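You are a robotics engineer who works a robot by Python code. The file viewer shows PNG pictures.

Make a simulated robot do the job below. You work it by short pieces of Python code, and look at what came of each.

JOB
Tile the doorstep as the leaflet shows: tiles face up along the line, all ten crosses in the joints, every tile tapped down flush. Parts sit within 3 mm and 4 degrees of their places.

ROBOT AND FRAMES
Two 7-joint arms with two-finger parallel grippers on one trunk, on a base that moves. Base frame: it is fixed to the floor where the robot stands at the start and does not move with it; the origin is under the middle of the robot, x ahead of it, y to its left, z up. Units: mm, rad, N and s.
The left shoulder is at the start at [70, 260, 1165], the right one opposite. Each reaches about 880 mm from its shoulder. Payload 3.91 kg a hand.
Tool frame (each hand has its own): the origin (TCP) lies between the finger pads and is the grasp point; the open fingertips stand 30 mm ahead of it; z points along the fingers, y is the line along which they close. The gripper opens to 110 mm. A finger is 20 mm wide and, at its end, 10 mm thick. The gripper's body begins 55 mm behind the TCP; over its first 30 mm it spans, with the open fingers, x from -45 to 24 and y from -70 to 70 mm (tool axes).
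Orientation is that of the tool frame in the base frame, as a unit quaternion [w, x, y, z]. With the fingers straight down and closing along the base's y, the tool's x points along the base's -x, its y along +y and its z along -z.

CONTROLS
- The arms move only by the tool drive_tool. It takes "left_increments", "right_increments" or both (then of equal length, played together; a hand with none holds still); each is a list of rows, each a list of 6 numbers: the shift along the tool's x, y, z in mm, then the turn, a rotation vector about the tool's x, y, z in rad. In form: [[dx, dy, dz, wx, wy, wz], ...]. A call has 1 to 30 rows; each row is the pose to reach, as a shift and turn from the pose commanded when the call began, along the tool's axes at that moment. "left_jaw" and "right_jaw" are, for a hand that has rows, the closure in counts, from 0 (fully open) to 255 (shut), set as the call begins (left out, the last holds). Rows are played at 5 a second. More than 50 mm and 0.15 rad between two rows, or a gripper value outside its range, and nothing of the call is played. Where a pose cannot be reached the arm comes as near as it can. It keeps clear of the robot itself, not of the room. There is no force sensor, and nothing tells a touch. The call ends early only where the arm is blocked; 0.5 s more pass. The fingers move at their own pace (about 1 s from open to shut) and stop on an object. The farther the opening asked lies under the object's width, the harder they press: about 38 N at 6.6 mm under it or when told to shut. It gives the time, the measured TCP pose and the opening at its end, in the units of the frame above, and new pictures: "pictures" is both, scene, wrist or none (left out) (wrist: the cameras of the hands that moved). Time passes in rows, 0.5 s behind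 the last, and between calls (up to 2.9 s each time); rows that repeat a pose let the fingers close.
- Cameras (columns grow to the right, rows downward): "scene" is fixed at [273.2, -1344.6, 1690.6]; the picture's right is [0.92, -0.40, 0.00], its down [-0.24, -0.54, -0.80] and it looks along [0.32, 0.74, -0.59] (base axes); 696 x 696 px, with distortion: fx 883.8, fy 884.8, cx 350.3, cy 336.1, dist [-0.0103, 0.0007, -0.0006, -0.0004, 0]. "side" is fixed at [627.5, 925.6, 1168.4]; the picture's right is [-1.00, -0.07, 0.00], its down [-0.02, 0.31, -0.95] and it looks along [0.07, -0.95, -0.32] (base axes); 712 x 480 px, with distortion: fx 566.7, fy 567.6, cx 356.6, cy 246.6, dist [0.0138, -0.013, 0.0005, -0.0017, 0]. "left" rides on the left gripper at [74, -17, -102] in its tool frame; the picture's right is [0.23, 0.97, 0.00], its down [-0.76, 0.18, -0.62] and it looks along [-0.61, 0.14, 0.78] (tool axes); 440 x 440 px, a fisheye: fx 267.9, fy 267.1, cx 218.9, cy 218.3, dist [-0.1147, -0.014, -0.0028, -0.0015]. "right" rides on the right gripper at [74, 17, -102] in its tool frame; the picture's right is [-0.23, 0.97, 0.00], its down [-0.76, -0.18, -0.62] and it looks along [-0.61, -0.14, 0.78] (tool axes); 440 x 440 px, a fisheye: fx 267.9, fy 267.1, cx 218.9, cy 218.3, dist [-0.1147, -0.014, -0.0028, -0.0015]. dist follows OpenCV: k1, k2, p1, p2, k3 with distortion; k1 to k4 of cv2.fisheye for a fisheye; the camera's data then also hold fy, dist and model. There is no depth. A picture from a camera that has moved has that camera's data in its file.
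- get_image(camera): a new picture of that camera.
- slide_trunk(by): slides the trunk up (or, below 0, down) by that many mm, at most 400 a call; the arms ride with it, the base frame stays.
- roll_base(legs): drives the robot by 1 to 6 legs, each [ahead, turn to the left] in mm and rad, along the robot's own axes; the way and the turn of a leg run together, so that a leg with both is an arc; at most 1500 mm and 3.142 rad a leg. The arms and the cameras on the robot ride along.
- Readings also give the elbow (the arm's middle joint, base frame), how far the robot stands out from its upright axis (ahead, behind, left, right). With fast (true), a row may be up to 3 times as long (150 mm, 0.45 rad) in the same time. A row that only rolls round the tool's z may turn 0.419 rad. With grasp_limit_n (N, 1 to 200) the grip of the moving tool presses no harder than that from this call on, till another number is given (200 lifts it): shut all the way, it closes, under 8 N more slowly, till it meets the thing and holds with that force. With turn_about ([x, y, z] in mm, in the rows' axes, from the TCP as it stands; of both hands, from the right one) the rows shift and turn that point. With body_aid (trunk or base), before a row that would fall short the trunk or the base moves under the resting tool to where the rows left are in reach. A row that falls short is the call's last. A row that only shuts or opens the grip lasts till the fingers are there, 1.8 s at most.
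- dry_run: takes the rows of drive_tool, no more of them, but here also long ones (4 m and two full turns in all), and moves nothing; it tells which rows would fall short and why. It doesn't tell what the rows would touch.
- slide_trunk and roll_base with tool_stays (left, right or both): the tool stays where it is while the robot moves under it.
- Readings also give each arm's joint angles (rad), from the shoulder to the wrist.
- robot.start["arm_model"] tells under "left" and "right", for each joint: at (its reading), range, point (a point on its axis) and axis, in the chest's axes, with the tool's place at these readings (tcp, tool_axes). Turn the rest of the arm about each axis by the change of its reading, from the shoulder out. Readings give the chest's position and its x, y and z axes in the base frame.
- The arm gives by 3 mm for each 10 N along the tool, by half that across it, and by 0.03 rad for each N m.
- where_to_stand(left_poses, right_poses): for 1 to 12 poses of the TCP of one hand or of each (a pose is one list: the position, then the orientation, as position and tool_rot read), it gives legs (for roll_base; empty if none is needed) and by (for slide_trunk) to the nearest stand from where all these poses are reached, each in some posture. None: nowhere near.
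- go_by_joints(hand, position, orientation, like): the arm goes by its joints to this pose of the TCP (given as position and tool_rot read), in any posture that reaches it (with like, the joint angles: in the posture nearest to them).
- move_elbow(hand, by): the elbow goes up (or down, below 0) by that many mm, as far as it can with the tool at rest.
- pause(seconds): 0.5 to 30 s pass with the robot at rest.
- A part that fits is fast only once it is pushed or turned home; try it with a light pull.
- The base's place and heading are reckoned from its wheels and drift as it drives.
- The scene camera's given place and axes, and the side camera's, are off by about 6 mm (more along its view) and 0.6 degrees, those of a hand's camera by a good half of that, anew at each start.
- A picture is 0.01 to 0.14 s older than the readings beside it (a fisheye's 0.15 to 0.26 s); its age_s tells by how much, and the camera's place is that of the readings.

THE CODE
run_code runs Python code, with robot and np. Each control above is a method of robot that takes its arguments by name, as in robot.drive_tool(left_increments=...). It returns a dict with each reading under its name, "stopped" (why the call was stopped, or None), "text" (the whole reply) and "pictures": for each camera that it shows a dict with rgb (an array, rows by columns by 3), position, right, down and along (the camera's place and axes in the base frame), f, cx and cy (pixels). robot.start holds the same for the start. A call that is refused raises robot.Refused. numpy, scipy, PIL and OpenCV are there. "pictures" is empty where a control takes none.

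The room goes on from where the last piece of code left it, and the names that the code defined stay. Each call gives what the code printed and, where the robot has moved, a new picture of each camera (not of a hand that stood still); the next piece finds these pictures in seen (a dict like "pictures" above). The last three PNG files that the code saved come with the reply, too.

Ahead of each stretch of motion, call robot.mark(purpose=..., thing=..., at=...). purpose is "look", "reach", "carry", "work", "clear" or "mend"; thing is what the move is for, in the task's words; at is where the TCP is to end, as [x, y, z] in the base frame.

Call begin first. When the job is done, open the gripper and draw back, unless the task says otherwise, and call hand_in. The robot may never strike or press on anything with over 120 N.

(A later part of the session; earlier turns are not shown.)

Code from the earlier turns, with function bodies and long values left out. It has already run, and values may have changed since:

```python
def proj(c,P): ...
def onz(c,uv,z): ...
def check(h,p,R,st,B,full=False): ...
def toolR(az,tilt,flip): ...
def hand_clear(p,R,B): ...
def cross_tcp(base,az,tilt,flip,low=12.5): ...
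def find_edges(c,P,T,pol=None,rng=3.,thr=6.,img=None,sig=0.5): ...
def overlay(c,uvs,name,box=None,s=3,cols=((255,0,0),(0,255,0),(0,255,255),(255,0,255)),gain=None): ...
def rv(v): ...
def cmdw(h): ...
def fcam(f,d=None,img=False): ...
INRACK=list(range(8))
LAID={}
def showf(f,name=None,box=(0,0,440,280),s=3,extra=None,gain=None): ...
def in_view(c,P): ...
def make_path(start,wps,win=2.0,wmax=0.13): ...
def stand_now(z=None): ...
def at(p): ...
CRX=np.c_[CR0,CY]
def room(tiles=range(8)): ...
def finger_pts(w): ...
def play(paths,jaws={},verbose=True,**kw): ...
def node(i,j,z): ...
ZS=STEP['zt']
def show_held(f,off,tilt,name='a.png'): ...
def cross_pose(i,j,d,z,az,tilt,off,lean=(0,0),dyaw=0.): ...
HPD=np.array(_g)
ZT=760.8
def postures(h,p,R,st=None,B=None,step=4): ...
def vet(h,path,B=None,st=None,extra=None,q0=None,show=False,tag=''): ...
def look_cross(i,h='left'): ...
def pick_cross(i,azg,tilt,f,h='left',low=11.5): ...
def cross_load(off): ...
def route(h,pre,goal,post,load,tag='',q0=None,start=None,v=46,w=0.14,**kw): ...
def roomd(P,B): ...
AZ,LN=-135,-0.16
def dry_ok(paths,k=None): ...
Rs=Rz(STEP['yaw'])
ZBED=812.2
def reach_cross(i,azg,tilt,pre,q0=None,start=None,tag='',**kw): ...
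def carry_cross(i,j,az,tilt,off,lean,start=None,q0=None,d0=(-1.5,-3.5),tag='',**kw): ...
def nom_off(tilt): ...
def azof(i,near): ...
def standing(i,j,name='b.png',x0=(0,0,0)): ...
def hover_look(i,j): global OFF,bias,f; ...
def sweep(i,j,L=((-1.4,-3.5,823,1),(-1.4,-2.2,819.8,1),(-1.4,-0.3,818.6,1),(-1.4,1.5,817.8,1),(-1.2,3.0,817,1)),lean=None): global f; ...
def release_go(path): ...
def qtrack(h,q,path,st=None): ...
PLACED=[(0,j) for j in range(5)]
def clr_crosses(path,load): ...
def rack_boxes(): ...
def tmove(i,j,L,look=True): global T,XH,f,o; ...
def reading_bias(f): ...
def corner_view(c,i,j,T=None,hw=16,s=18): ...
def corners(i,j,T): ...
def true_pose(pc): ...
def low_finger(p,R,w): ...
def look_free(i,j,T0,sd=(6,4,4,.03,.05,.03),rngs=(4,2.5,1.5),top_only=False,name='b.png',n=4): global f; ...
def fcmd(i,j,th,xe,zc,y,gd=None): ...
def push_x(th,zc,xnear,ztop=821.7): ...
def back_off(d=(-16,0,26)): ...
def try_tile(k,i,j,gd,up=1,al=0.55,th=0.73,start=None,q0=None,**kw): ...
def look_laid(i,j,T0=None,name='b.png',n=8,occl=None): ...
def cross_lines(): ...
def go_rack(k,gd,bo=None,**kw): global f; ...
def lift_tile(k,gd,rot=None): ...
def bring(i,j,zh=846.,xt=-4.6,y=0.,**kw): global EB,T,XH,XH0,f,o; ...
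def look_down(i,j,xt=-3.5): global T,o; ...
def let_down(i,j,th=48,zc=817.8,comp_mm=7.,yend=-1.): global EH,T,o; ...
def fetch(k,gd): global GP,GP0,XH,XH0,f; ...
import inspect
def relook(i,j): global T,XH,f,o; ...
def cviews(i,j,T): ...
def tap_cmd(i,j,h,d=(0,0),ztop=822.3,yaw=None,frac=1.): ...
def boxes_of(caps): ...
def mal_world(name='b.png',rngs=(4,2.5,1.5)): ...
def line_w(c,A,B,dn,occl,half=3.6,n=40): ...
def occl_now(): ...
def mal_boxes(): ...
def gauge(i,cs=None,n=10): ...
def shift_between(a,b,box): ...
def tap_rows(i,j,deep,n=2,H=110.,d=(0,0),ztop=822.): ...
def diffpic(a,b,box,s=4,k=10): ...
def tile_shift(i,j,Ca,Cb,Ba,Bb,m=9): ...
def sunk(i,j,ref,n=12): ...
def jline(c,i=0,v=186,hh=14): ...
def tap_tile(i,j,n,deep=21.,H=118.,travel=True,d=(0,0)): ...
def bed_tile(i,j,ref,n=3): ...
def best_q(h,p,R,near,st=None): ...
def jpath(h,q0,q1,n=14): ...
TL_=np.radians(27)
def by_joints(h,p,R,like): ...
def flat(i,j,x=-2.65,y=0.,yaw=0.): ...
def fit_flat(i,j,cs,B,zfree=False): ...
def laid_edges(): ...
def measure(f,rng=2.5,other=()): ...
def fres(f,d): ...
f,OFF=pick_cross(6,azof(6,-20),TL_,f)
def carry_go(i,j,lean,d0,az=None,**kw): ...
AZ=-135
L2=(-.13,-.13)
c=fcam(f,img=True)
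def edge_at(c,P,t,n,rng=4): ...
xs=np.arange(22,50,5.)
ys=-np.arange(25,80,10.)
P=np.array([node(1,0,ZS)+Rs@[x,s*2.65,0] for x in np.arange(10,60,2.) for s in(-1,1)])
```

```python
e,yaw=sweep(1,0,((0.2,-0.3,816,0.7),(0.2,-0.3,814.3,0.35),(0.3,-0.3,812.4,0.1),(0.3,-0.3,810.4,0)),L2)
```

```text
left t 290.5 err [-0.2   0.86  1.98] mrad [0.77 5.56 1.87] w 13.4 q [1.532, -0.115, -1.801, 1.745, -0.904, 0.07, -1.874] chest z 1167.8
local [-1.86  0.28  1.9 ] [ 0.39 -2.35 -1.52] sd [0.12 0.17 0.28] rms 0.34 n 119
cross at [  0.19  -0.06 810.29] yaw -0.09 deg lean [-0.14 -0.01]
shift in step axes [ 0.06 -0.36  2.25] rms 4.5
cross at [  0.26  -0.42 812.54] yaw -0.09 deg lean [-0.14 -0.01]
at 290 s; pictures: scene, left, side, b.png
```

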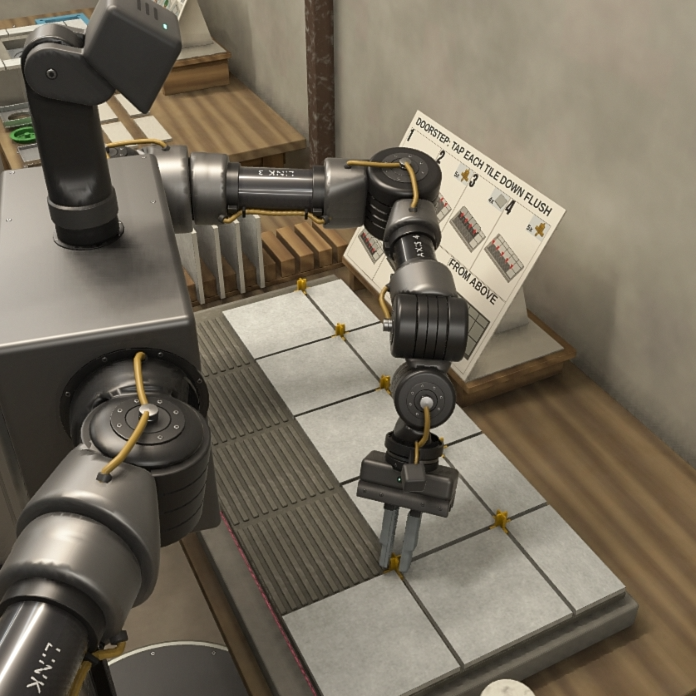

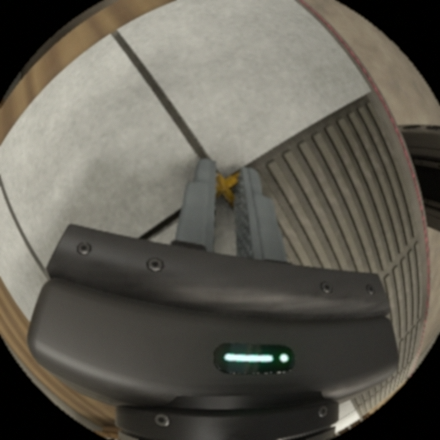

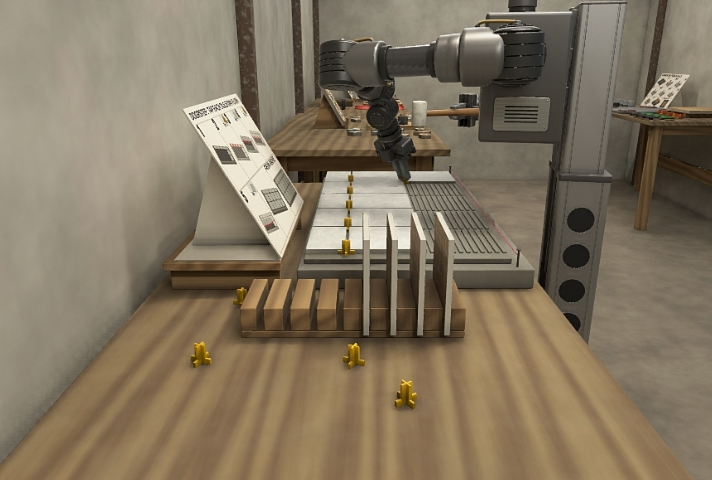

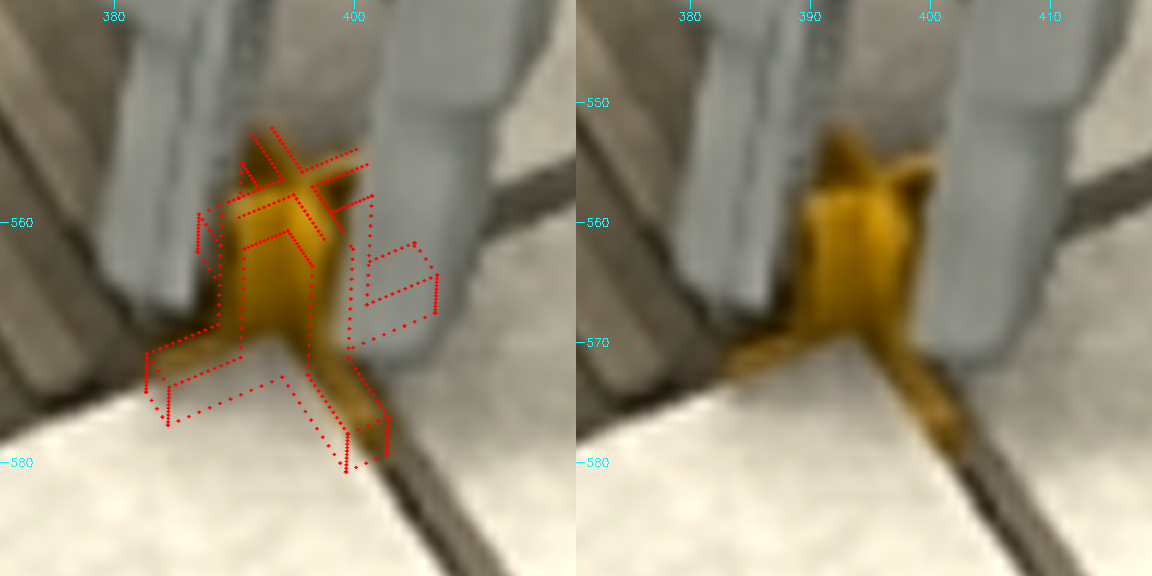

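```python
PLACED.append((1,0)); B=room(INRACK); st=stand_now()
for near in(-64,-154):
  for t in(12,18,22,25,28):
    p,R=cross_tcp([*CRX[4,:2],ZT],azof(4,near),np.radians(t),1,11.5); s=check('left',p,R,st,B,True); s2=check('left',p+[0,0,62],R,st,B,True); d=roomd(HPD@R.T+p,B)
    print(near,t,'score %.2f %.2f'%(s[0],s2[0]),s[1],np.round(s[2:]),'hand clear %.0f'%d.min(),HPD[d.argmin()],'hover %.0f'%hand_clear(p+[0,0,62],R,B))
for t in(18,25):
    ph,Rh=cross_pose(1,1,(-1.5,-3.5),ZS+9,-135,np.radians(t),nom_off(np.radians(t)),(LN,0)); print(t); postures('left',ph,Rh,step=5)
```

```text
-64 12 score 0.21 0.47 [-0.94  1.82 -0.26  1.01 -0.29  0.84 -2.49] [193.  70.  56.] hand clear 3 [ 92.  38. -95.] hover 32
-64 18 score 0.13 0.38 [ 0.68  0.96  0.77  0.41  1.17 -1.88 -0.18] [172.  25.  42.] hand clear 0 [ 92.  38. -95.] hover 39
-64 22 score 0.13 0.31 [ 0.68  0.98  0.86  0.39  1.02 -1.88 -0.08] [174.  28.  32.] hand clear 7 [ 92.  38. -95.] hover 44
-64 25 score 0.12 0.26 [ 1.4   1.38 -2.42  0.61 -0.66  1.17 -2.89] [192.  89.  24.] hand clear 14 [ 92.  38. -95.] hover 48
-64 28 score 0.11 0.21 [ 0.47  1.09  1.55  0.22 -0.8  -1.79  1.5 ] [185.  29.  17.] hand clear 21 [ 92.  38. -95.] hover 52
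-154 12 score 0.18 0.23 [ 1.37  1.12 -2.39  0.4  -1.24  0.85  1.51] [177.  64.  46.] hand clear 6 [ 92. -38. -95.] hover 27
-154 18 score 0.12 0.11 [ 0.62  1.    0.93  0.39 -0.95 -1.88  0.3 ] [176.  27.  28.] hand clear 14 [ 92. -38. -95.] hover 35
-154 22 score 0.10 0.00 [ 0.67  1.01  0.8   0.34 -0.73 -1.87  0.12] [176.  31.  15.] hand clear 10 [ 92. -38. -95.] hover 40
-154 25 score 0.04 0.01 [ 0.71  1.    0.68  0.31 -0.51 -1.87 -0.06] [175.  31.   5.] hand clear 13 [ 92. -38. -95.] hover 44
-154 28 score -0.03 -1.00 [ 0.78  0.99  0.47  0.26 -0.07 -1.85 -0.44] [173.  31.  -4.] hand clear 16 [ 92. -38. -95.] hover 48
18
[ 1.21  0.26 -1.34  2.32 -1.46 -0.21 -1.78] elbow [ 751. -254. 1042.] mg 0.01 chest 92 room 99
[ 1.46  0.27 -1.68  2.32 -1.09 -0.22 -1.78] elbow [ 770. -252. 1124.] mg 0.19 chest 100 room 138
[ 1.7   0.2  -2.01  2.32 -0.73 -0.22 -1.79] elbow [ 772. -275. 1205.] mg 0.19 chest 94 room 173
[ 1.91  0.07 -2.31  2.32 -0.36 -0.22 -1.79] elbow [ 756. -319. 1274.] mg 0.19 chest 76 room 173
25
[ 1.07  0.33 -1.2   2.3  -1.46 -0.17 -1.94] elbow [ 731. -225. 1003.] mg 0.01 chest 96 room 102
[ 1.33  0.37 -1.56  2.3  -1.09 -0.17 -1.94] elbow [ 758. -213. 1082.] mg 0.22 chest 108 room 114
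[ 1.59  0.33 -1.92  2.3  -0.73 -0.16 -1.93] elbow [ 770. -228. 1163.] mg 0.21 chest 107 room 156
[ 1.81  0.21 -2.25  2.3  -0.36 -0.16 -1.93] elbow [ 767. -268. 1237.] mg 0.21 chest 94 room 161
[ 1.97  0.03 -2.54  2.3   0.   -0.16 -1.93] elbow [ 749. -328. 1294.] mg 0.02 chest 71 room 161
at 290 s; pictures: none, as the robot has not moved
```

```python
if '_cross_tcp0' not in globals(): _cross_tcp0=cross_tcp
def cross_tcp(base,az,tilt,flip,low=12.5): return _cross_tcp0(base,az,tilt,flip,low) if tilt>=0 else _cross_tcp0(base,az+np.pi,-tilt,1-flip,low)
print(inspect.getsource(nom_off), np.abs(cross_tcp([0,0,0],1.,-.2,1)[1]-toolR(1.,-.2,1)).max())
for near in(116,26):
  for t in(-4,-8,-12,-16,-20):
    p,R=cross_tcp([*CRX[4,:2],ZT],azof(4,near),np.radians(t),1,11.5); s=check('left',p,R,st,B,True); s2=check('left',p+[0,0,62],R,st,B,True); d=roomd(HPD@R.T+p,B)
    print(near,t,'score %.2f %.2f'%(s[0],s2[0]),s[1],np.round(s[2:]),'hand clear %.0f'%d.min(),HPD[d.argmin()],'hover %.0f'%hand_clear(p+[0,0,62],R,B))
for t in(-10,-16):
  for az in(45,135,-45,-135):
    ph,Rh=cross_pose(1,1,(-1.5,-3.5),ZS+9,az,np.radians(t),nom_off(np.radians(t)),(LN,0)); p2,R2=cross_pose(1,1,(0,0),ZBED,az,np.radians(t),nom_off(np.radians(t)),(0,0)); print(t,az,check('left',ph,Rh,st,B,True)[:2],check('left',p2,R2,st,B,True)[:2])
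```

```text
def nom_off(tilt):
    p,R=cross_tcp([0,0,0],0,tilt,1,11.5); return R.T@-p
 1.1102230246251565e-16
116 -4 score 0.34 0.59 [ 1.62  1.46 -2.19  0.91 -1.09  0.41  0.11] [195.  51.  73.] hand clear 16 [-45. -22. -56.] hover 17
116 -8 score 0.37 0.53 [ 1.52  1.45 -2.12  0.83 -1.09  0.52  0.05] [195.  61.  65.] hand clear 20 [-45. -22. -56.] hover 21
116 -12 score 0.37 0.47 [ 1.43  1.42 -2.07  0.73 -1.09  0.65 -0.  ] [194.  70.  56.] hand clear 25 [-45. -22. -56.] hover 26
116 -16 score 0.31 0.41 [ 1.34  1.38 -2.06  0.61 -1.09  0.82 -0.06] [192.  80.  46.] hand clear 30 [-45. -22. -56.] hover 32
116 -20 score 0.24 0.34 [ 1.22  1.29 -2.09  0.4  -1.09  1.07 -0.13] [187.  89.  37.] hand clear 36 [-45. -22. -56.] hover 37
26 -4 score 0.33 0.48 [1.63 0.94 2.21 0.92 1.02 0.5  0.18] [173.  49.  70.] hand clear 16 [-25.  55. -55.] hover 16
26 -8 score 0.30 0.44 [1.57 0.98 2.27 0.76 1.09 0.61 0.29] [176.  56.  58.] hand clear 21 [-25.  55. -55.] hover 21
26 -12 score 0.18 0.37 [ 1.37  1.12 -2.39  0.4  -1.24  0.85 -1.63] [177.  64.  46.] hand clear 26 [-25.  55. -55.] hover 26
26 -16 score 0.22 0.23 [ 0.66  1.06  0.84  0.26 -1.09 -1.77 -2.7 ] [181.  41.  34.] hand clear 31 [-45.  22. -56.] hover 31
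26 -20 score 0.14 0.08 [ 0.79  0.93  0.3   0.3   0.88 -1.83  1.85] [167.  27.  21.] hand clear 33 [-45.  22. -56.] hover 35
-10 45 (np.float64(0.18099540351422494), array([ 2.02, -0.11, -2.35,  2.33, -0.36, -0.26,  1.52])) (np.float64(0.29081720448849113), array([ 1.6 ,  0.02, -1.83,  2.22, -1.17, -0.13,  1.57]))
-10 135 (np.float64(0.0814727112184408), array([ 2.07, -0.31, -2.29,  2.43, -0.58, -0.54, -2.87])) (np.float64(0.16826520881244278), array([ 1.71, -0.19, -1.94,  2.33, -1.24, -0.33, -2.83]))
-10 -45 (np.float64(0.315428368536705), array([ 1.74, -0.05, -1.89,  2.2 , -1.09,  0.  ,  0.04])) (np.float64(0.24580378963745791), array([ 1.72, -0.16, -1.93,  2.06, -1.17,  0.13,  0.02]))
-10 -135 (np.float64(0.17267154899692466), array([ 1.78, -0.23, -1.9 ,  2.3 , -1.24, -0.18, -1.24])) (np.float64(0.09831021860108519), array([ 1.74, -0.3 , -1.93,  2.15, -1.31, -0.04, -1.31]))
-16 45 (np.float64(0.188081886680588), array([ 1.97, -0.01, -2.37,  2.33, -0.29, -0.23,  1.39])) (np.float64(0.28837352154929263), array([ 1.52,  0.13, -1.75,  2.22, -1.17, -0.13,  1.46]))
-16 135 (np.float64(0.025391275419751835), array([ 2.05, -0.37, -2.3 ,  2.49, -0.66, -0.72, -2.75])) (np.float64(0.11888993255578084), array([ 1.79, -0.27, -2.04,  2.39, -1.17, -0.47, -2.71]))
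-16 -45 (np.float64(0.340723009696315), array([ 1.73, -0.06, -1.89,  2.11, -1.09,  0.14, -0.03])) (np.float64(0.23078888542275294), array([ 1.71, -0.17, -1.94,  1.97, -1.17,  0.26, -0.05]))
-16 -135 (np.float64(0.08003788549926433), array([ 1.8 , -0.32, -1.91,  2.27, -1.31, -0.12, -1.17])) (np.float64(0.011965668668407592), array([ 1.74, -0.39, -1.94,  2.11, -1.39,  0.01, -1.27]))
at 290 s; pictures: none, as the robot has not moved
```

```python
def up_pre():
    p0,R0=cmdw('left'); return [(p0+[0,0,22],R0,20),(p0+[0,0,48],R0,35)]
pre=up_pre(); TLn=np.radians(-12)
path,Q,pg,Rg=reach_cross(4,azof(4,116),TLn,pre,extraB=cross_lines(),qg=np.array([1.6,1.5,-2.1,0.9,-1.1,0.55,0.05]),ntry=1)
B=room(INRACK); print(np.c_[Q,[p for p,R in path],[hand_clear(p,R,B) for p,R in path],clr_crosses(path,finger_pts(42))][::2].round(2))
qg_=qtrack('left',Q[-1],[(pg,Rg)])[0][-1]
p2,Q2=carry_cross(1,1,45,TLn,nom_off(TLn),(LN,0),start=(pg,Rg),q0=qg_,extraB=cross_lines()); print(np.c_[Q2,[p for p,R in p2],[hand_clear(p,R,B) for p,R in p2]][::2].round(2))
```

```text
cost 0.90 left 38 rows: joint margin 0.01@20, chest 60@0, arm-room 91@37, hand-room 15@33, load-room 6@0, miss 0.0 mm 0.000 rad end q [ 1.52  1.44 -1.99  0.69 -1.28  0.56 -0.13] max dq 0.07
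[[   1.54   -0.12   -1.8     1.75   -0.91    0.07   -1.87  611.6  -708.44  857.8    66.67    9.09]
 [   1.61   -0.09   -1.74    1.79   -0.95    0.13   -1.79  621.16 -698.88  895.52  105.05   31.23]
 [   1.67    0.03   -1.74    1.8    -1.05    0.22   -1.65  672.4  -645.44  911.04  124.66   75.72]
 [   1.72    0.15   -1.75    1.79   -1.14    0.3    -1.52  720.74 -586.64  926.9   142.67   60.59]
 [   1.77    0.27   -1.76    1.78   -1.22    0.36   -1.39  761.29 -528.21  946.9   118.19   77.49]
 [   1.82    0.39   -1.76    1.76   -1.29    0.41   -1.27  794.22 -471.3   968.85   89.51  118.06]
 [   1.86    0.51   -1.76    1.73   -1.35    0.45   -1.15  820.66 -415.42  991.66   70.19  138.32]
 [   1.9     0.63   -1.76    1.69   -1.39    0.48   -1.04  841.22 -360.63 1014.26   41.43  167.24]
 [   1.93    0.76   -1.75    1.64   -1.43    0.51   -0.93  856.52 -306.1  1034.78   39.39  201.65]
 [   1.95    0.89   -1.74    1.58   -1.45    0.53   -0.83  866.55 -251.56 1049.01   40.82  210.97]
 [   1.96    1.01   -1.73    1.51   -1.46    0.56   -0.73  871.25 -196.98 1055.88   40.72  220.4 ]
 [   1.95    1.12   -1.72    1.44   -1.45    0.59   -0.64  869.83 -142.05 1051.79   34.07  218.64]
 [   1.91    1.23   -1.73    1.36   -1.44    0.62   -0.56  861.19  -86.11 1033.8    35.64  193.56]
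 [   1.86    1.32   -1.74    1.25   -1.41    0.65   -0.48  846.59  -26.96 1003.11   61.01  166.25]
 [   1.8     1.38   -1.78    1.13   -1.38    0.64   -0.4   829.15   37.56  965.48   94.48  156.43]
 [   1.74    1.42   -1.82    0.99   -1.36    0.6    -0.33  801.77  103.81  928.46   72.39  176.61]
 [   1.71    1.44   -1.88    0.84   -1.37    0.54   -0.27  757.85  165.34  896.64   28.08  218.13]
 [   1.67    1.45   -1.94    0.72   -1.41    0.47   -0.22  697.73  215.19  872.38   21.76  266.74]
 [   1.54    1.44   -1.98    0.69   -1.31    0.54   -0.14  675.91  231.3   841.43   25.    285.25]]
cost 0.69 left 26 rows: joint margin 0.14@14, chest 90@25, arm-room 73@0, hand-room 8@3, load-room 1@0, miss 0.0 mm 0.000 rad end q [ 1.47  0.18 -1.65  2.33 -1.24 -0.24  1.49] max dq 0.12
[[   1.4     1.42   -1.99    0.71   -1.15    0.63   -0.04  675.91  231.3   808.48   25.  ]
 [   1.56    1.44   -1.96    0.72   -1.3     0.55   -0.12  692.77  221.57  846.82   23.21]
 [   1.59    1.43   -1.87    0.83   -1.25    0.58   -0.01  758.49  174.86  871.69   25.17]
 [   1.58    1.43   -1.79    1.03   -1.23    0.65    0.14  793.27   99.19  889.62   47.44]
 [   1.57    1.42   -1.74    1.25   -1.25    0.69    0.31  792.91   10.64  898.7    47.19]
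 [   1.56    1.35   -1.71    1.46   -1.28    0.71    0.45  781.33  -77.52  907.     43.14]
 [   1.57    1.23   -1.69    1.65   -1.31    0.66    0.61  769.42 -164.95  913.88   49.18]
 [   1.58    1.05   -1.66    1.83   -1.32    0.58    0.78  754.19 -251.69  918.88   51.85]
 [   1.59    0.84   -1.64    1.99   -1.31    0.46    0.97  730.35 -336.88  918.81   66.65]
 [   1.59    0.61   -1.62    2.13   -1.29    0.29    1.18  696.3  -420.23  911.88   97.87]
 [   1.57    0.38   -1.6     2.26   -1.26    0.07    1.39  650.3  -496.83  907.58  130.83]
 [   1.55    0.19   -1.6     2.37   -1.24   -0.14    1.55  599.29 -549.03  904.3   122.61]
 [   1.48    0.18   -1.64    2.34   -1.24   -0.23    1.5   594.15 -553.44  876.21   93.66]]
at 290 s; pictures: none, as the robot has not moved
```

```python
def show_path(path,Q,load,step=2):
    B=room(INRACK); print(np.c_[Q,[p for p,R in path],[hand_clear(p,R,B) for p,R in path],[roomd(load@R.T+p,B).min() for p,R in path],clr_crosses(path,load)][::step].round(2))
Rv=toolR(azof(4,116)-0.25,np.radians(-16),1)
path,Q=route('left',pre,(pg+[112,-40,85],Rv),[(pg+[45,12,72],Rg,44),(pg+[0,3,55],Rg,30),(pg+[0,0,32],Rg,22)],finger_pts(42),extraB=cross_lines(),lifts=(0,),qg=np.array([1.7,1.45,-1.85,0.95,-1.2,0.6,-0.3]),ntry=1,mload=45.)
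show_path(path,Q,finger_pts(42))
```

```text
cost 1.53 left 44 rows: joint margin 0.02@39, chest 60@0, arm-room 91@43, hand-room 25@43, load-room 6@0, miss 8.5 mm 0.026 rad end q [ 1.52  1.44 -1.99  0.69 -1.28  0.56 -0.13] max dq 0.57
[[   1.54   -0.12   -1.8     1.75   -0.91    0.07   -1.87  611.6  -708.44  857.78   66.65    5.91    9.09]
 [   1.6    -0.07   -1.73    1.8    -0.93    0.11   -1.8   622.01 -704.35  900.87  108.48   49.07   32.59]
 [   1.62    0.12   -1.65    1.84   -0.9     0.12   -1.7   681.06 -678.97  945.53  145.96   94.39   88.54]
 [   1.63    0.32   -1.57    1.87   -0.86    0.12   -1.61  747.18 -638.43  987.77  180.01  137.48  125.48]
 [   1.63    0.51   -1.51    1.89   -0.82    0.1    -1.52  808.38 -587.9  1029.22  133.69  160.84  171.15]
 [   1.64    0.67   -1.45    1.89   -0.78    0.08   -1.45  862.37 -529.67 1069.86   88.78  104.86  220.59]
 [   1.65    0.82   -1.4     1.88   -0.75    0.05   -1.38  908.74 -464.11 1109.07   71.86   59.74  284.56]
 [   1.67    0.95   -1.36    1.85   -0.73    0.01   -1.32  947.73 -390.06 1142.01   66.33   33.65  341.64]
 [   1.67    1.07   -1.34    1.8    -0.72   -0.04   -1.26  978.49 -307.81 1157.98   66.63   47.75  379.49]
 [   1.67    1.17   -1.34    1.74   -0.74   -0.08   -1.2   999.55 -220.37 1156.42   59.85   54.97  393.97]
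 [   1.67    1.24   -1.35    1.65   -0.77   -0.12   -1.16 1010.85 -131.53 1147.86   50.61   47.38  398.86]
 [   1.67    1.3    -1.36    1.54   -0.81   -0.17   -1.1  1012.79  -42.25 1134.47   45.55   38.75  390.99]
 [   1.67    1.33   -1.37    1.41   -0.85   -0.21   -1.03 1006.93   42.14 1114.63   44.03   44.18  389.1 ]
 [   1.65    1.33   -1.38    1.25   -0.89   -0.24   -0.92  995.31  113.37 1086.52   65.42   47.26  387.39]
 [   1.63    1.31   -1.38    1.07   -0.96   -0.23   -0.79  974.7   167.35 1050.55  103.79   62.73  379.76]
 [   1.61    1.28   -1.39    0.88   -1.06   -0.18   -0.68  944.21  203.68 1009.89  120.04   91.32  365.27]
 [   1.61    1.22   -1.41    0.62   -1.2    -0.09   -0.63  905.19  222.3   968.08  147.01  131.36  344.76]
 [   1.67    1.04   -2.04    0.23   -1.24    0.52   -0.5   861.06  222.92  930.5   135.64   98.71  313.79]
 [   1.68    1.05   -2.46    0.34   -1.18    0.95   -0.25  815.61  206.73  902.15   95.62   70.65  273.47]
 [   1.72    1.17   -2.46    0.48   -1.25    0.92   -0.18  762.03  211.8   883.79   52.41   58.84  263.05]
 [   1.62    1.27   -2.29    0.42   -1.33    0.82   -0.22  701.08  238.82  868.12   36.62   44.94  289.15]
 [   1.54    1.44   -1.99    0.68   -1.31    0.55   -0.15  675.91  232.04  841.37   25.73   37.36  285.98]]
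at 290 s; pictures: none, as the robot has not moved
```

```python
def leanR(side,a,t): a=np.radians(a); return rv(np.radians(t)*np.array([np.sin(a),-np.cos(a),0]))@toolR(np.radians(side),0,1)
W=pre+[(np.array([690,-520,900.]),leanR(-160,-115,25),46),(np.array([755,-200,900.]),leanR(165,-75,21),46),(np.array([785,60,890.]),leanR(135,-45,19),46),(np.array([770,200,878.]),leanR(120,-50,15),44),(pg+[14,10,64],Rg,36),(pg+[0,0,32],Rg,22)]
path=make_path(cmdw('left'),W); Q,o_=vet('left',path,extra=finger_pts(42)); show_path(path,Q,finger_pts(42)); dry_ok({'left':path})
```

```text
left 29 rows: joint margin 0.00@13, chest 60@0, arm-room 48@28, hand-room 25@28, load-room 6@0, miss 444.4 mm 0.824 rad end q [ 1.28  0.7  -2.42  2.51 -1.46 -1.   -2.96] max dq 0.51
[[   1.54   -0.12   -1.8     1.75   -0.91    0.07   -1.87  611.6  -708.44  857.75   66.62    5.88    9.09]
 [   1.61   -0.07   -1.75    1.82   -0.93    0.1    -1.85  617.12 -695.18  893.95  102.69   41.34   30.11]
 [   1.65    0.13   -1.79    2.01   -0.91    0.07   -2.1   648.56 -619.62  900.36  109.     43.97   74.97]
 [   1.69    0.38   -1.84    2.13   -0.89    0.04   -2.45  682.59 -535.55  900.07  106.43   40.57   59.1 ]
 [   1.73    0.61   -1.9     2.23   -0.91    0.03   -2.79  704.62 -448.03  900.    107.26   39.53   43.11]
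 [   2.09    0.62   -2.44    2.34   -0.57   -0.04   -2.96  722.63 -359.37  900.    110.46   40.01   39.52]
 [   2.14    0.7    -2.42    2.5    -0.79   -0.23   -2.96  740.64 -270.71  900.    107.92   40.09   22.12]
 [   2.15    0.7    -2.42    2.51   -0.79   -0.3    -2.96  756.73 -181.9   899.15   92.09   39.52   41.68]
 [   2.19    0.71   -2.42    2.51   -1.05   -0.31   -2.96  767.39  -92.66  895.87   36.68   38.31   47.11]
 [   1.99    0.7    -2.42    2.51   -1.26   -0.57   -2.96  777.69   -3.39  892.44   33.51   39.69   61.6 ]
 [   1.63    0.7    -2.42    2.51   -1.46   -0.97   -2.96  781.91   84.55  887.8    26.94   52.95  136.31]
 [   1.54    0.7    -2.42    2.51   -1.46   -0.98   -2.96  772.66  169.1   880.59   36.63   44.9   216.46]
 [   1.42    0.7    -2.42    2.51   -1.46   -0.99   -2.96  730.29  220.48  872.9    25.6    40.07  267.6 ]
 [   1.3     0.7    -2.42    2.51   -1.46   -1.     -2.96  684.83  236.7   854.41   32.29   41.3   289.03]
 [   1.28    0.7    -2.42    2.51   -1.46   -1.     -2.96  675.91  231.3   835.72   25.     36.64  285.27]]
dry: left hand would fall short: row 11, 12, 13, 14, 15, 16, 17, 18, 19, 20, 21, 22, 23, 24, 25, 26, 27, 28, 29 (row 11: joint 3, 7 at its end (1 is at the shoulder); short by 31.0 mm and 0.07 rad; another posture of the arm reaches the last pose; with body_aid the robot looks for a place from which the rows are in reach)
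Traceback (most recent call last):
  File "code215", line 3, in <module>
    path=make_path(cmdw('left'),W); Q,o_=vet('left',path,extra=finger_pts(42)); show_path(path,Q,finger_pts(42)); dry_ok({'left':path})
                                                                                                                  ~~~~~~^^^^^^^^^^^^^^^
  File "code78", line 12, in dry_ok
    r=dryp(paths,k); assert 'every row is in reach' in r['text'], 'dry run falls short'
                            ^^^^^^^^^^^^^^^^^^^^^^^^^^^^^^^^^^^^
AssertionError: dry run falls short
at 290 s; pictures: scene, side
```

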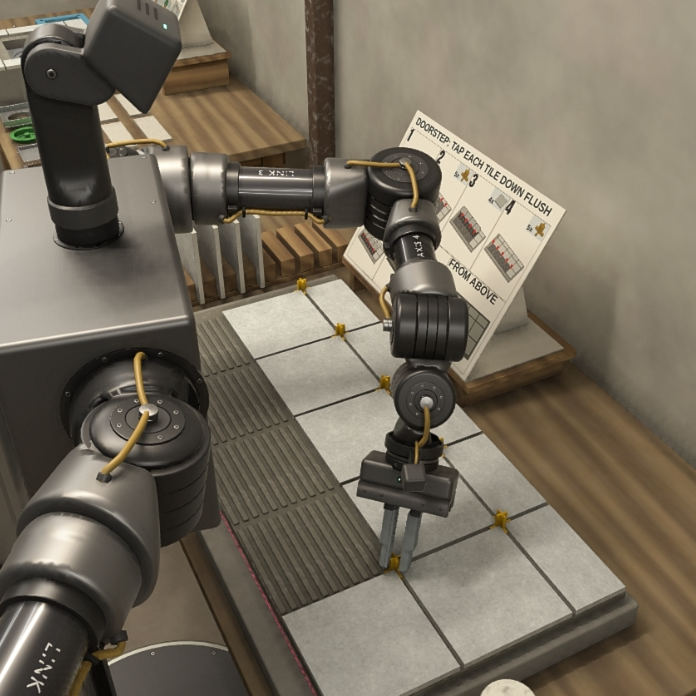

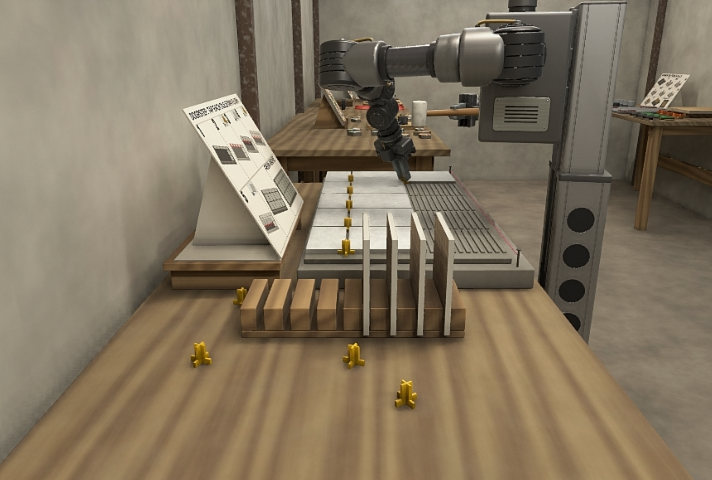

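```python
W=pre+[(np.array([690,-520,905.]),leanR(-78,-115,25),46,.14),(np.array([755,-200,915.]),leanR(5,-75,21),46,.14),(np.array([785,60,895.]),leanR(68,-45,19),46,.14),(np.array([770,200,878.]),leanR(100,-50,15),44,.14),(pg+[14,10,64],Rg,36),(pg+[0,0,32],Rg,22)]
path=make_path(cmdw('left'),W); Q,o_=vet('left',path,extra=finger_pts(42)); show_path(path,Q,finger_pts(42)); dry_ok({'left':path})
```

```text
left 37 rows: joint margin 0.06@34, chest 60@0, arm-room 91@36, hand-room 25@36, load-room 6@0, miss 0.0 mm 0.000 rad end q [ 1.37  1.43 -1.77  0.63 -1.34  0.51 -0.19] max dq 0.26
[[   1.54   -0.12   -1.8     1.75   -0.91    0.07   -1.87  611.6  -708.44  857.76   66.63    5.89    9.09]
 [   1.6    -0.08   -1.74    1.81   -0.94    0.1    -1.78  615.39 -699.33  894.26  102.81   41.96   28.77]
 [   1.6     0.08   -1.71    1.95   -0.97    0.06   -1.55  636.9  -647.64  902.08  109.49   47.42   59.08]
 [   1.59    0.24   -1.71    2.06   -0.99    0.04   -1.34  660.73 -590.35  903.39  110.84   46.45   73.58]
 [   1.6     0.41   -1.71    2.14   -1.02    0.04   -1.15  684.14 -532.87  904.73  111.72   46.     44.09]
 [   1.61    0.6    -1.71    2.22   -1.02    0.02   -0.98  699.74 -472.06  906.5   111.83   46.59   69.31]
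 [   1.62    0.79   -1.72    2.27   -1.03    0.02   -0.83  712.35 -409.98  908.44  112.84   47.73   29.56]
 [   1.63    0.97   -1.73    2.29   -1.05    0.04   -0.71  724.96 -347.9   910.38   87.98   49.3    52.87]
 [   1.66    1.13   -1.74    2.26   -1.09    0.07   -0.61  737.57 -285.82  912.32   73.53   51.32   39.2 ]
 [   1.69    1.26   -1.74    2.19   -1.14    0.11   -0.52  750.14 -223.71  914.2    65.75   53.72   42.8 ]
 [   1.7     1.38   -1.75    2.09   -1.17    0.13   -0.46  759.72 -159.06  911.85   67.97   51.84   65.48]
 [   1.7     1.47   -1.75    1.95   -1.19    0.16   -0.41  767.37  -92.75  906.75   65.37   46.86   37.56]
 [   1.69    1.52   -1.76    1.77   -1.21    0.19   -0.35  775.03  -26.45  901.65   35.35   44.83   65.  ]
 [   1.69    1.53   -1.77    1.55   -1.23    0.22   -0.29  782.37   39.89  896.49   37.31   46.85  118.58]
 [   1.68    1.5    -1.78    1.27   -1.27    0.28   -0.27  779.92  107.41  889.24   39.35   48.22  175.54]
 [   1.64    1.38   -1.85    0.82   -1.34    0.41   -0.32  772.05  175.14  880.98   41.3    43.53  233.58]
 [   1.59    1.27   -2.03    0.44   -1.4     0.63   -0.37  730.43  220.41  872.92   25.78   42.16  271.99]
 [   1.49    1.34   -1.94    0.45   -1.41    0.6    -0.3   684.86  236.71  854.45   32.23   41.39  289.12]
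 [   1.37    1.43   -1.77    0.63   -1.34    0.51   -0.19  675.91  231.3   835.72   25.     36.64  285.27]]
dry: every row is in reach
at 290 s; pictures: scene, side
```

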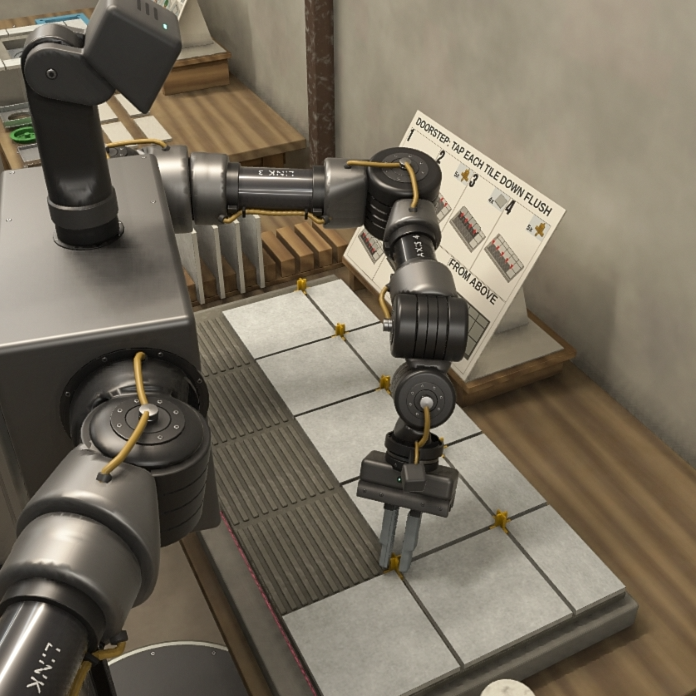

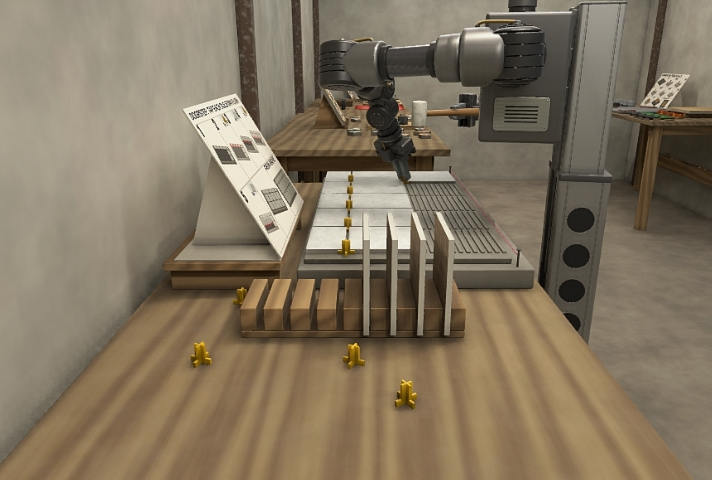

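```python
W=pre+[(np.array([690,-520,908.]),leanR(-78,-115,25),46,.14),(np.array([755,-200,920.]),leanR(5,-65,21),46,.14),(np.array([778,60,915.]),leanR(68,-20,20),46,.14),(np.array([742,210,908.]),leanR(102,5,15),44,.14),(pg+[10,8,78],leanR(113,-30,9),36),(pg+[0,0,32],Rg,22)]
path=make_path(cmdw('left'),W); Q,o_=vet('left',path,extra=finger_pts(42)); show_path(path[20:],Q[20:],finger_pts(42),1); dry_ok({'left':path})
```

```text
left 37 rows: joint margin 0.09@33, chest 60@0, arm-room 91@36, hand-room 24@31, load-room 6@0, miss 0.0 mm 0.000 rad end q [ 1.46  1.43 -1.91  0.67 -1.3   0.54 -0.15] max dq 0.14
[[   1.71    1.41   -1.74    2.15   -1.17    0.06   -0.42  758.91 -155.84  919.15   85.73   58.81   66.72]
 [   1.72    1.47   -1.74    2.1    -1.18    0.06   -0.39  761.83 -122.79  918.52   87.63   58.17   49.02]
 [   1.72    1.52   -1.74    2.04   -1.19    0.06   -0.36  764.75  -89.73  917.88   71.64   57.59   46.28]
 [   1.72    1.56   -1.73    1.97   -1.2     0.06   -0.33  767.68  -56.68  917.24   51.05   57.95   54.34]
 [   1.73    1.58   -1.73    1.89   -1.21    0.06   -0.29  770.6   -23.62  916.61   36.     49.22   74.8 ]
 [   1.73    1.6    -1.73    1.81   -1.22    0.06   -0.26  773.53    9.43  915.97   33.56   47.93   99.66]
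 [   1.73    1.61   -1.73    1.72   -1.22    0.05   -0.22  775.81   42.6   915.28   35.36   49.54  127.26]
 [   1.73    1.62   -1.73    1.62   -1.24    0.05   -0.18  773.24   76.63  914.16   34.88   47.75  155.78]
 [   1.73    1.63   -1.72    1.53   -1.26    0.05   -0.15  765.63  111.54  912.59   32.16   42.5   185.2 ]
 [   1.73    1.63   -1.72    1.41   -1.28    0.05   -0.13  757.22  146.6   910.96   30.12   37.61  215.57]
 [   1.72    1.62   -1.72    1.28   -1.3     0.05   -0.11  748.61  181.45  909.21   28.26   33.53  246.44]
 [   1.71    1.6    -1.73    1.13   -1.33    0.08   -0.11  733.46  209.4   903.62   24.15   31.59  270.4 ]
 [   1.69    1.57   -1.75    0.99   -1.37    0.15   -0.12  709.01  227.18  892.39   27.27   38.36  284.94]
 [   1.64    1.54   -1.8     0.85   -1.38    0.25   -0.15  689.08  235.55  876.67   28.29   44.06  291.4 ]
 [   1.57    1.49   -1.86    0.76   -1.35    0.39   -0.15  680.56  235.02  857.13   25.79   41.8   289.9 ]
 [   1.49    1.45   -1.9     0.7    -1.31    0.5    -0.15  677.11  232.26  841.24   25.17   37.91  286.43]
 [   1.46    1.43   -1.91    0.67   -1.3     0.54   -0.15  675.91  231.3   835.72   25.     36.64  285.27]]
dry: every row is in reach
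at 290 s; pictures: scene, side
```

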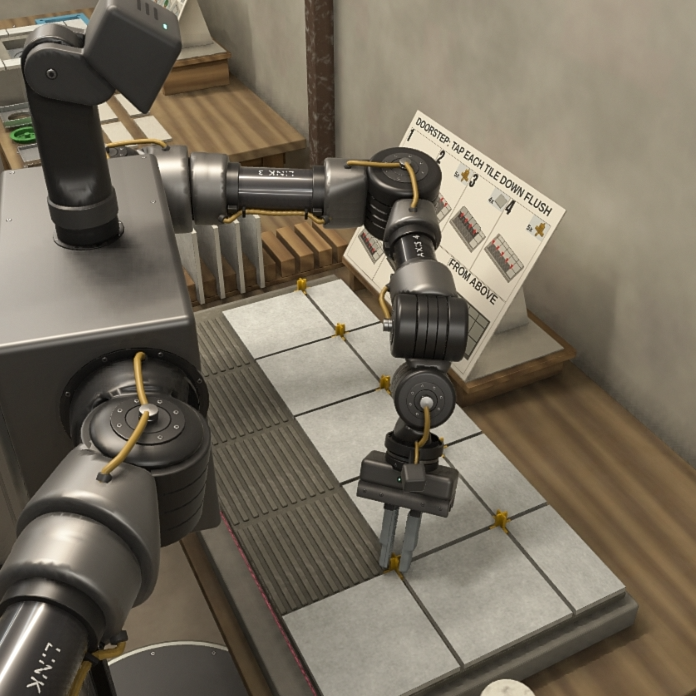

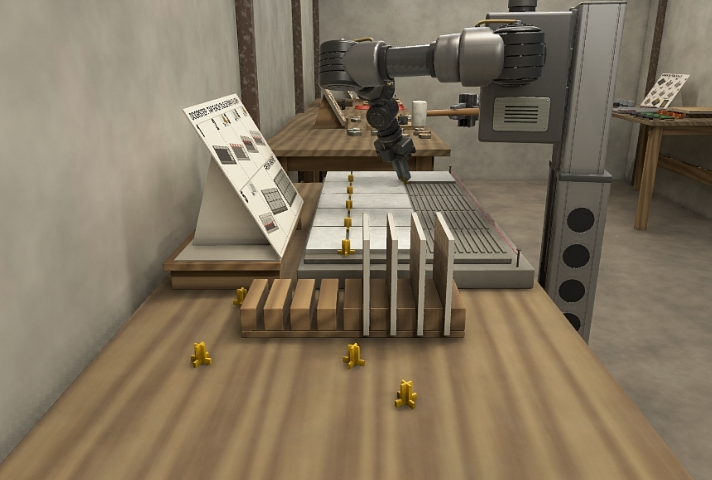

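```python
W=pre+[(np.array([690,-520,908.]),leanR(-78,-115,25),46,.14),(np.array([755,-200,920.]),leanR(5,-65,21),46,.14),(np.array([784,60,915.]),leanR(68,-20,20),46,.14),(np.array([750,215,908.]),leanR(102,5,15),44,.14),(pg+[10,8,78],leanR(113,-30,9),36),(pg+[0,0,32],Rg,22)]
path=make_path(cmdw('left'),W); Q,o_=vet('left',path,extra=finger_pts(42)); W4=W
r=release_go(path); TL_=TLn; f=look_cross(4); x=standing(1,0)
```

```text
left 37 rows: joint margin 0.09@33, chest 60@0, arm-room 91@36, hand-room 25@36, load-room 6@0, miss 0.0 mm 0.000 rad end q [ 1.46  1.43 -1.91  0.67 -1.3   0.54 -0.15] max dq 0.15
left t 291.2 err [-0.23 -0.95 -0.42] mrad [1.97 1.72 6.23] w 41.2 q [1.531, -0.12, -1.803, 1.738, -0.904, 0.07, -1.876] chest z 1167.6
left t 299.9 err [ 0.33  0.62 -0.73] mrad [-1.43 -0.21  0.29] w 41.2 q [1.532, 1.435, -2.016, 0.695, -1.269, 0.571, -0.117] chest z 1167.7
cross 4 [675.66 227.94] -18.301976179249973 moved [-1.84 -0.06] rms 3.6
cross at node (1, 0) [ 0.21 -0.01] yaw 1.0 rms 6.5
at 300 s; pictures: scene, left, side, a.png, b.png
```

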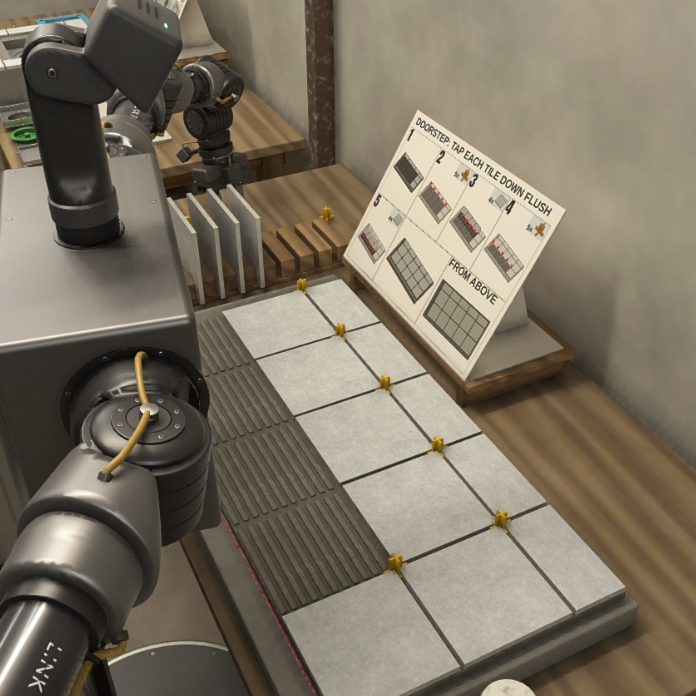

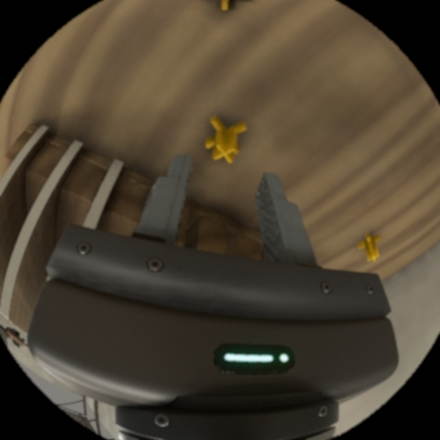

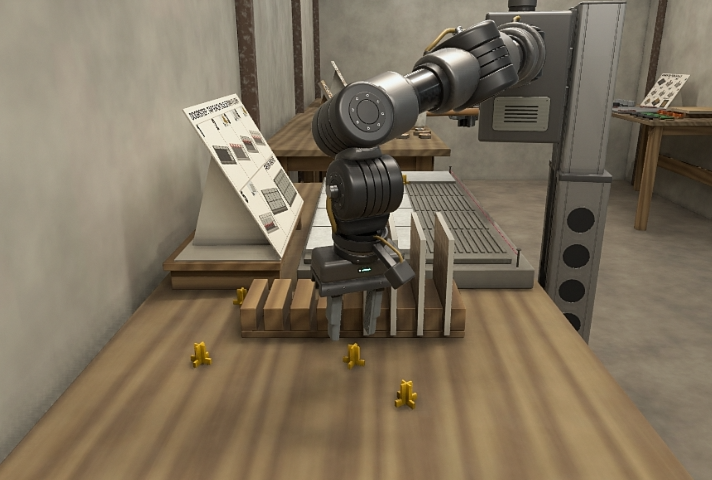

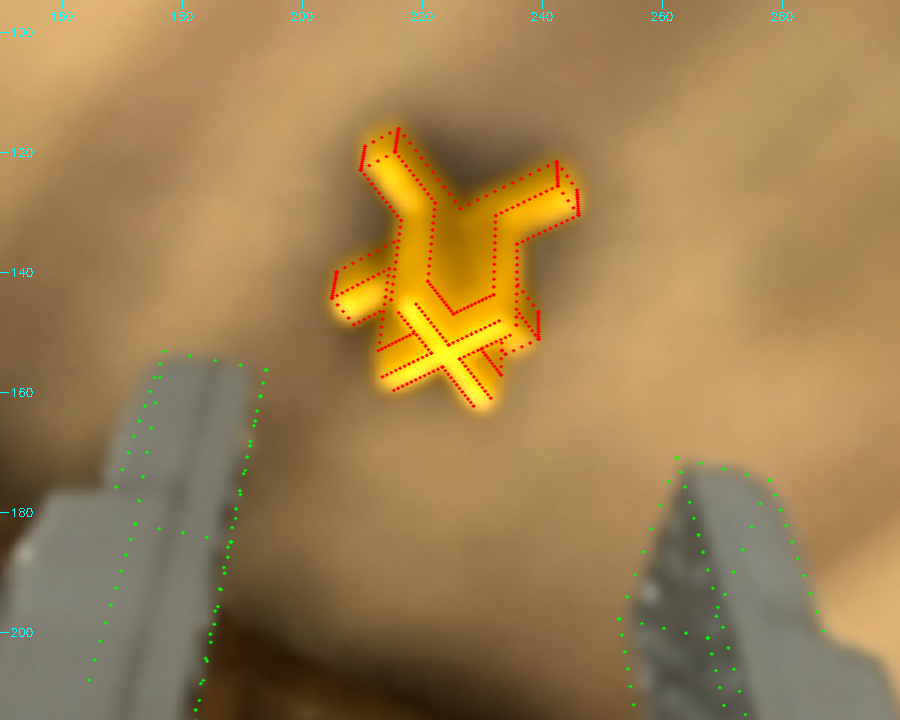

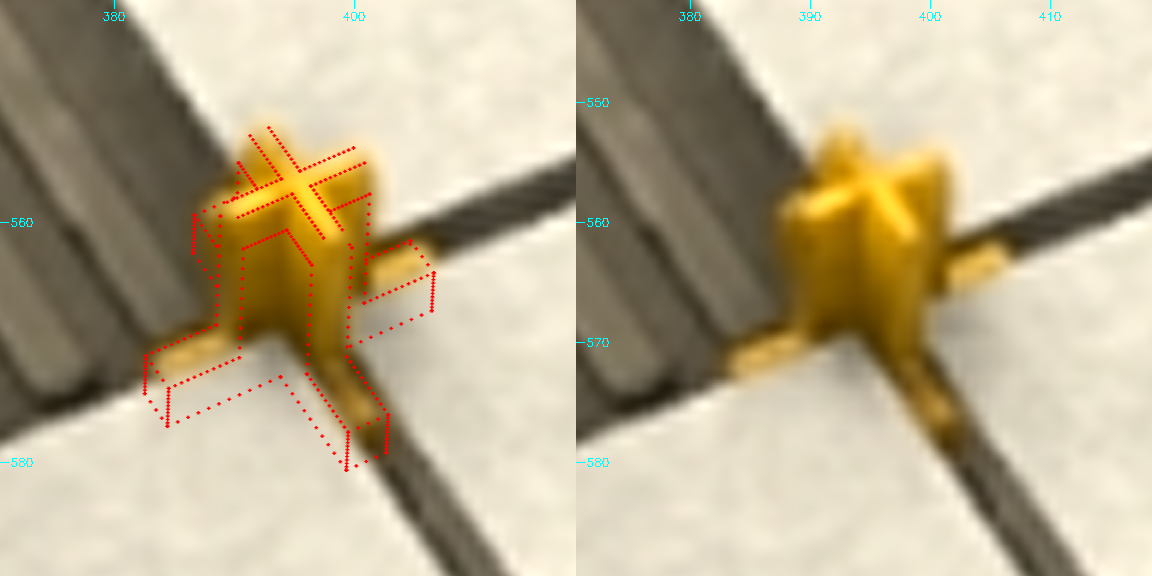

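```python
f,OFF=pick_cross(4,azof(4,116),TL_,f); print(OFF,nom_off(TL_)); show_held(f,OFF,TL_)
AZ=45; p0,R0=cmdw('left'); ph,Rh=cross_pose(1,1,(-1.5,-3.5),ZS+9,AZ,TL_,OFF,(LN,0))
W=[(p0+[0,0,18],R0,18),(p0+[0,0,40],R0,30),(p0+[12,9,82],leanR(113,-30,9),36),(np.array([750,215,912.]),leanR(105,5,15),40),(np.array([780,60,918.]),leanR(92,-25,19),46),(np.array([715,-240,922.]),leanR(70,-75,20),46),(ph+[0,8,48],Rh,46),(ph,Rh,18)]
path=make_path(cmdw('left'),W); Q,o_=vet('left',path,extra=cross_load(OFF)); show_path(path,Q,cross_load(OFF),1); dry_ok({'left':path})
```

```text
left 5 rows: joint margin 0.21@0, chest 194@4, arm-room 70@4, hand-room 25@2, load-room 12@4, miss 0.0 mm 0.000 rad end q [ 1.4   1.43 -2.01  0.74 -1.11  0.63  0.  ] max dq 0.05
left t 302.9 err [ 0.93 -1.08  0.37] mrad [ 1.11 -0.21  2.  ] w 13.2 q [1.396, 1.438, -1.997, 0.749, -1.119, 0.618, 0.003] chest z 1167.7
off [ 6.09  0.39 43.  ]
[ 6.09  0.   43.  ] [ 5.34 -0.   42.75]
left 27 rows: joint margin 0.01@17, chest 60@23, arm-room 73@0, hand-room 25@0, load-room 1@0, miss 5.5 mm 0.011 rad end q [ 1.97 -0.04 -2.31  2.33 -0.41 -0.25  1.48] max dq 0.60
[[   1.41    1.44   -2.      0.74   -1.14    0.62   -0.01  673.62  231.16  808.46   24.68    1.01  290.81]
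 [   1.48    1.45   -1.99    0.73   -1.22    0.57   -0.06  673.8   231.3   825.16   24.71   17.72  289.68]
 [   1.62    1.49   -1.95    0.76   -1.33    0.43   -0.13  677.47  234.05  853.28   25.46   45.61  292.65]
 [   1.74    1.54   -1.88    0.86   -1.39    0.24   -0.14  692.08  234.97  881.13   31.12   48.5   294.67]
 [   1.79    1.56   -1.83    0.98   -1.37    0.13   -0.11  720.12  226.49  899.8    29.87   48.4   288.28]
 [   1.81    1.57   -1.81    1.13   -1.33    0.08   -0.06  746.26  203.19  909.89   34.43   52.37  268.17]
 [   1.82    1.59   -1.8     1.29   -1.32    0.07    0.02  759.81  164.32  913.96   36.46   56.83  231.96]
 [   1.83    1.6    -1.8     1.45   -1.31    0.07    0.11  768.49  119.44  915.7    39.59   62.42  189.95]
 [   1.83    1.6    -1.81    1.59   -1.28    0.08    0.19  775.07   74.59  917.3    43.4    66.47  149.75]
 [   1.83    1.59   -1.81    1.73   -1.28    0.08    0.27  772.97   29.84  918.37   41.73   63.24  110.14]
 [   1.83    1.58   -1.81    1.87   -1.28    0.08    0.36  763.79  -14.82  919.     36.47   57.25   73.41]
 [   1.83    1.55   -1.81    1.99   -1.27    0.08    0.46  754.11  -59.47  919.59   50.18   53.04   44.9 ]
 [   1.82    1.51   -1.82    2.11   -1.25    0.08    0.56  744.44 -104.12  920.19   66.04   53.77   40.72]
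 [   1.81    1.44   -1.82    2.21   -1.22    0.07    0.67  734.77 -148.77  920.78   77.12   54.26   64.11]
 [   1.8     1.36   -1.82    2.29   -1.18    0.06    0.77  725.09 -193.43  921.38   98.48   54.51   46.94]
 [   1.78    1.27   -1.82    2.37   -1.15    0.04    0.88  713.78 -237.55  921.77  121.83   54.63   36.23]
 [   1.77    1.15   -1.81    2.44   -1.12   -0.      1.01  698.92 -280.54  921.73  130.87   54.41   46.55]
 [   1.75    1.01   -1.81    2.5    -1.11   -0.05    1.14  682.13 -322.9   921.45  136.31   54.     70.55]
 [   2.12    0.69   -2.41    2.5    -0.63   -0.13    1.18  665.33 -365.26  921.17  136.63   53.59   63.49]
 [   2.11    0.5    -2.41    2.5    -0.53   -0.16    1.28  648.53 -407.62  920.89  136.9    53.19   79.5 ]
 [   2.12    0.31   -2.41    2.5    -0.44   -0.2     1.37  631.73 -449.98  920.62  137.12   52.79  105.07]
 [   2.11    0.17   -2.34    2.47   -0.42   -0.2     1.46  614.93 -492.34  920.34  137.29   52.39  123.36]
 [   2.1     0.05   -2.28    2.42   -0.41   -0.18    1.51  600.42 -529.31  917.72  135.03   49.68  132.96]
 [   2.07   -0.01   -2.27    2.38   -0.41   -0.19    1.52  594.   -547.31  906.89  124.34   38.81  136.82]
 [   2.02   -0.03   -2.28    2.36   -0.41   -0.22    1.5   593.7  -550.91  889.82  107.28   21.74  131.23]
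 [   1.98   -0.04   -2.3     2.34   -0.41   -0.24    1.49  593.7  -553.11  876.58   94.04    8.49  126.9 ]
 [   1.97   -0.04   -2.31    2.33   -0.41   -0.25    1.48  593.7  -553.88  871.98   89.44    3.9   125.7 ]]
dry: every row is in reach
at 303 s; pictures: scene, left, side, a.png
```

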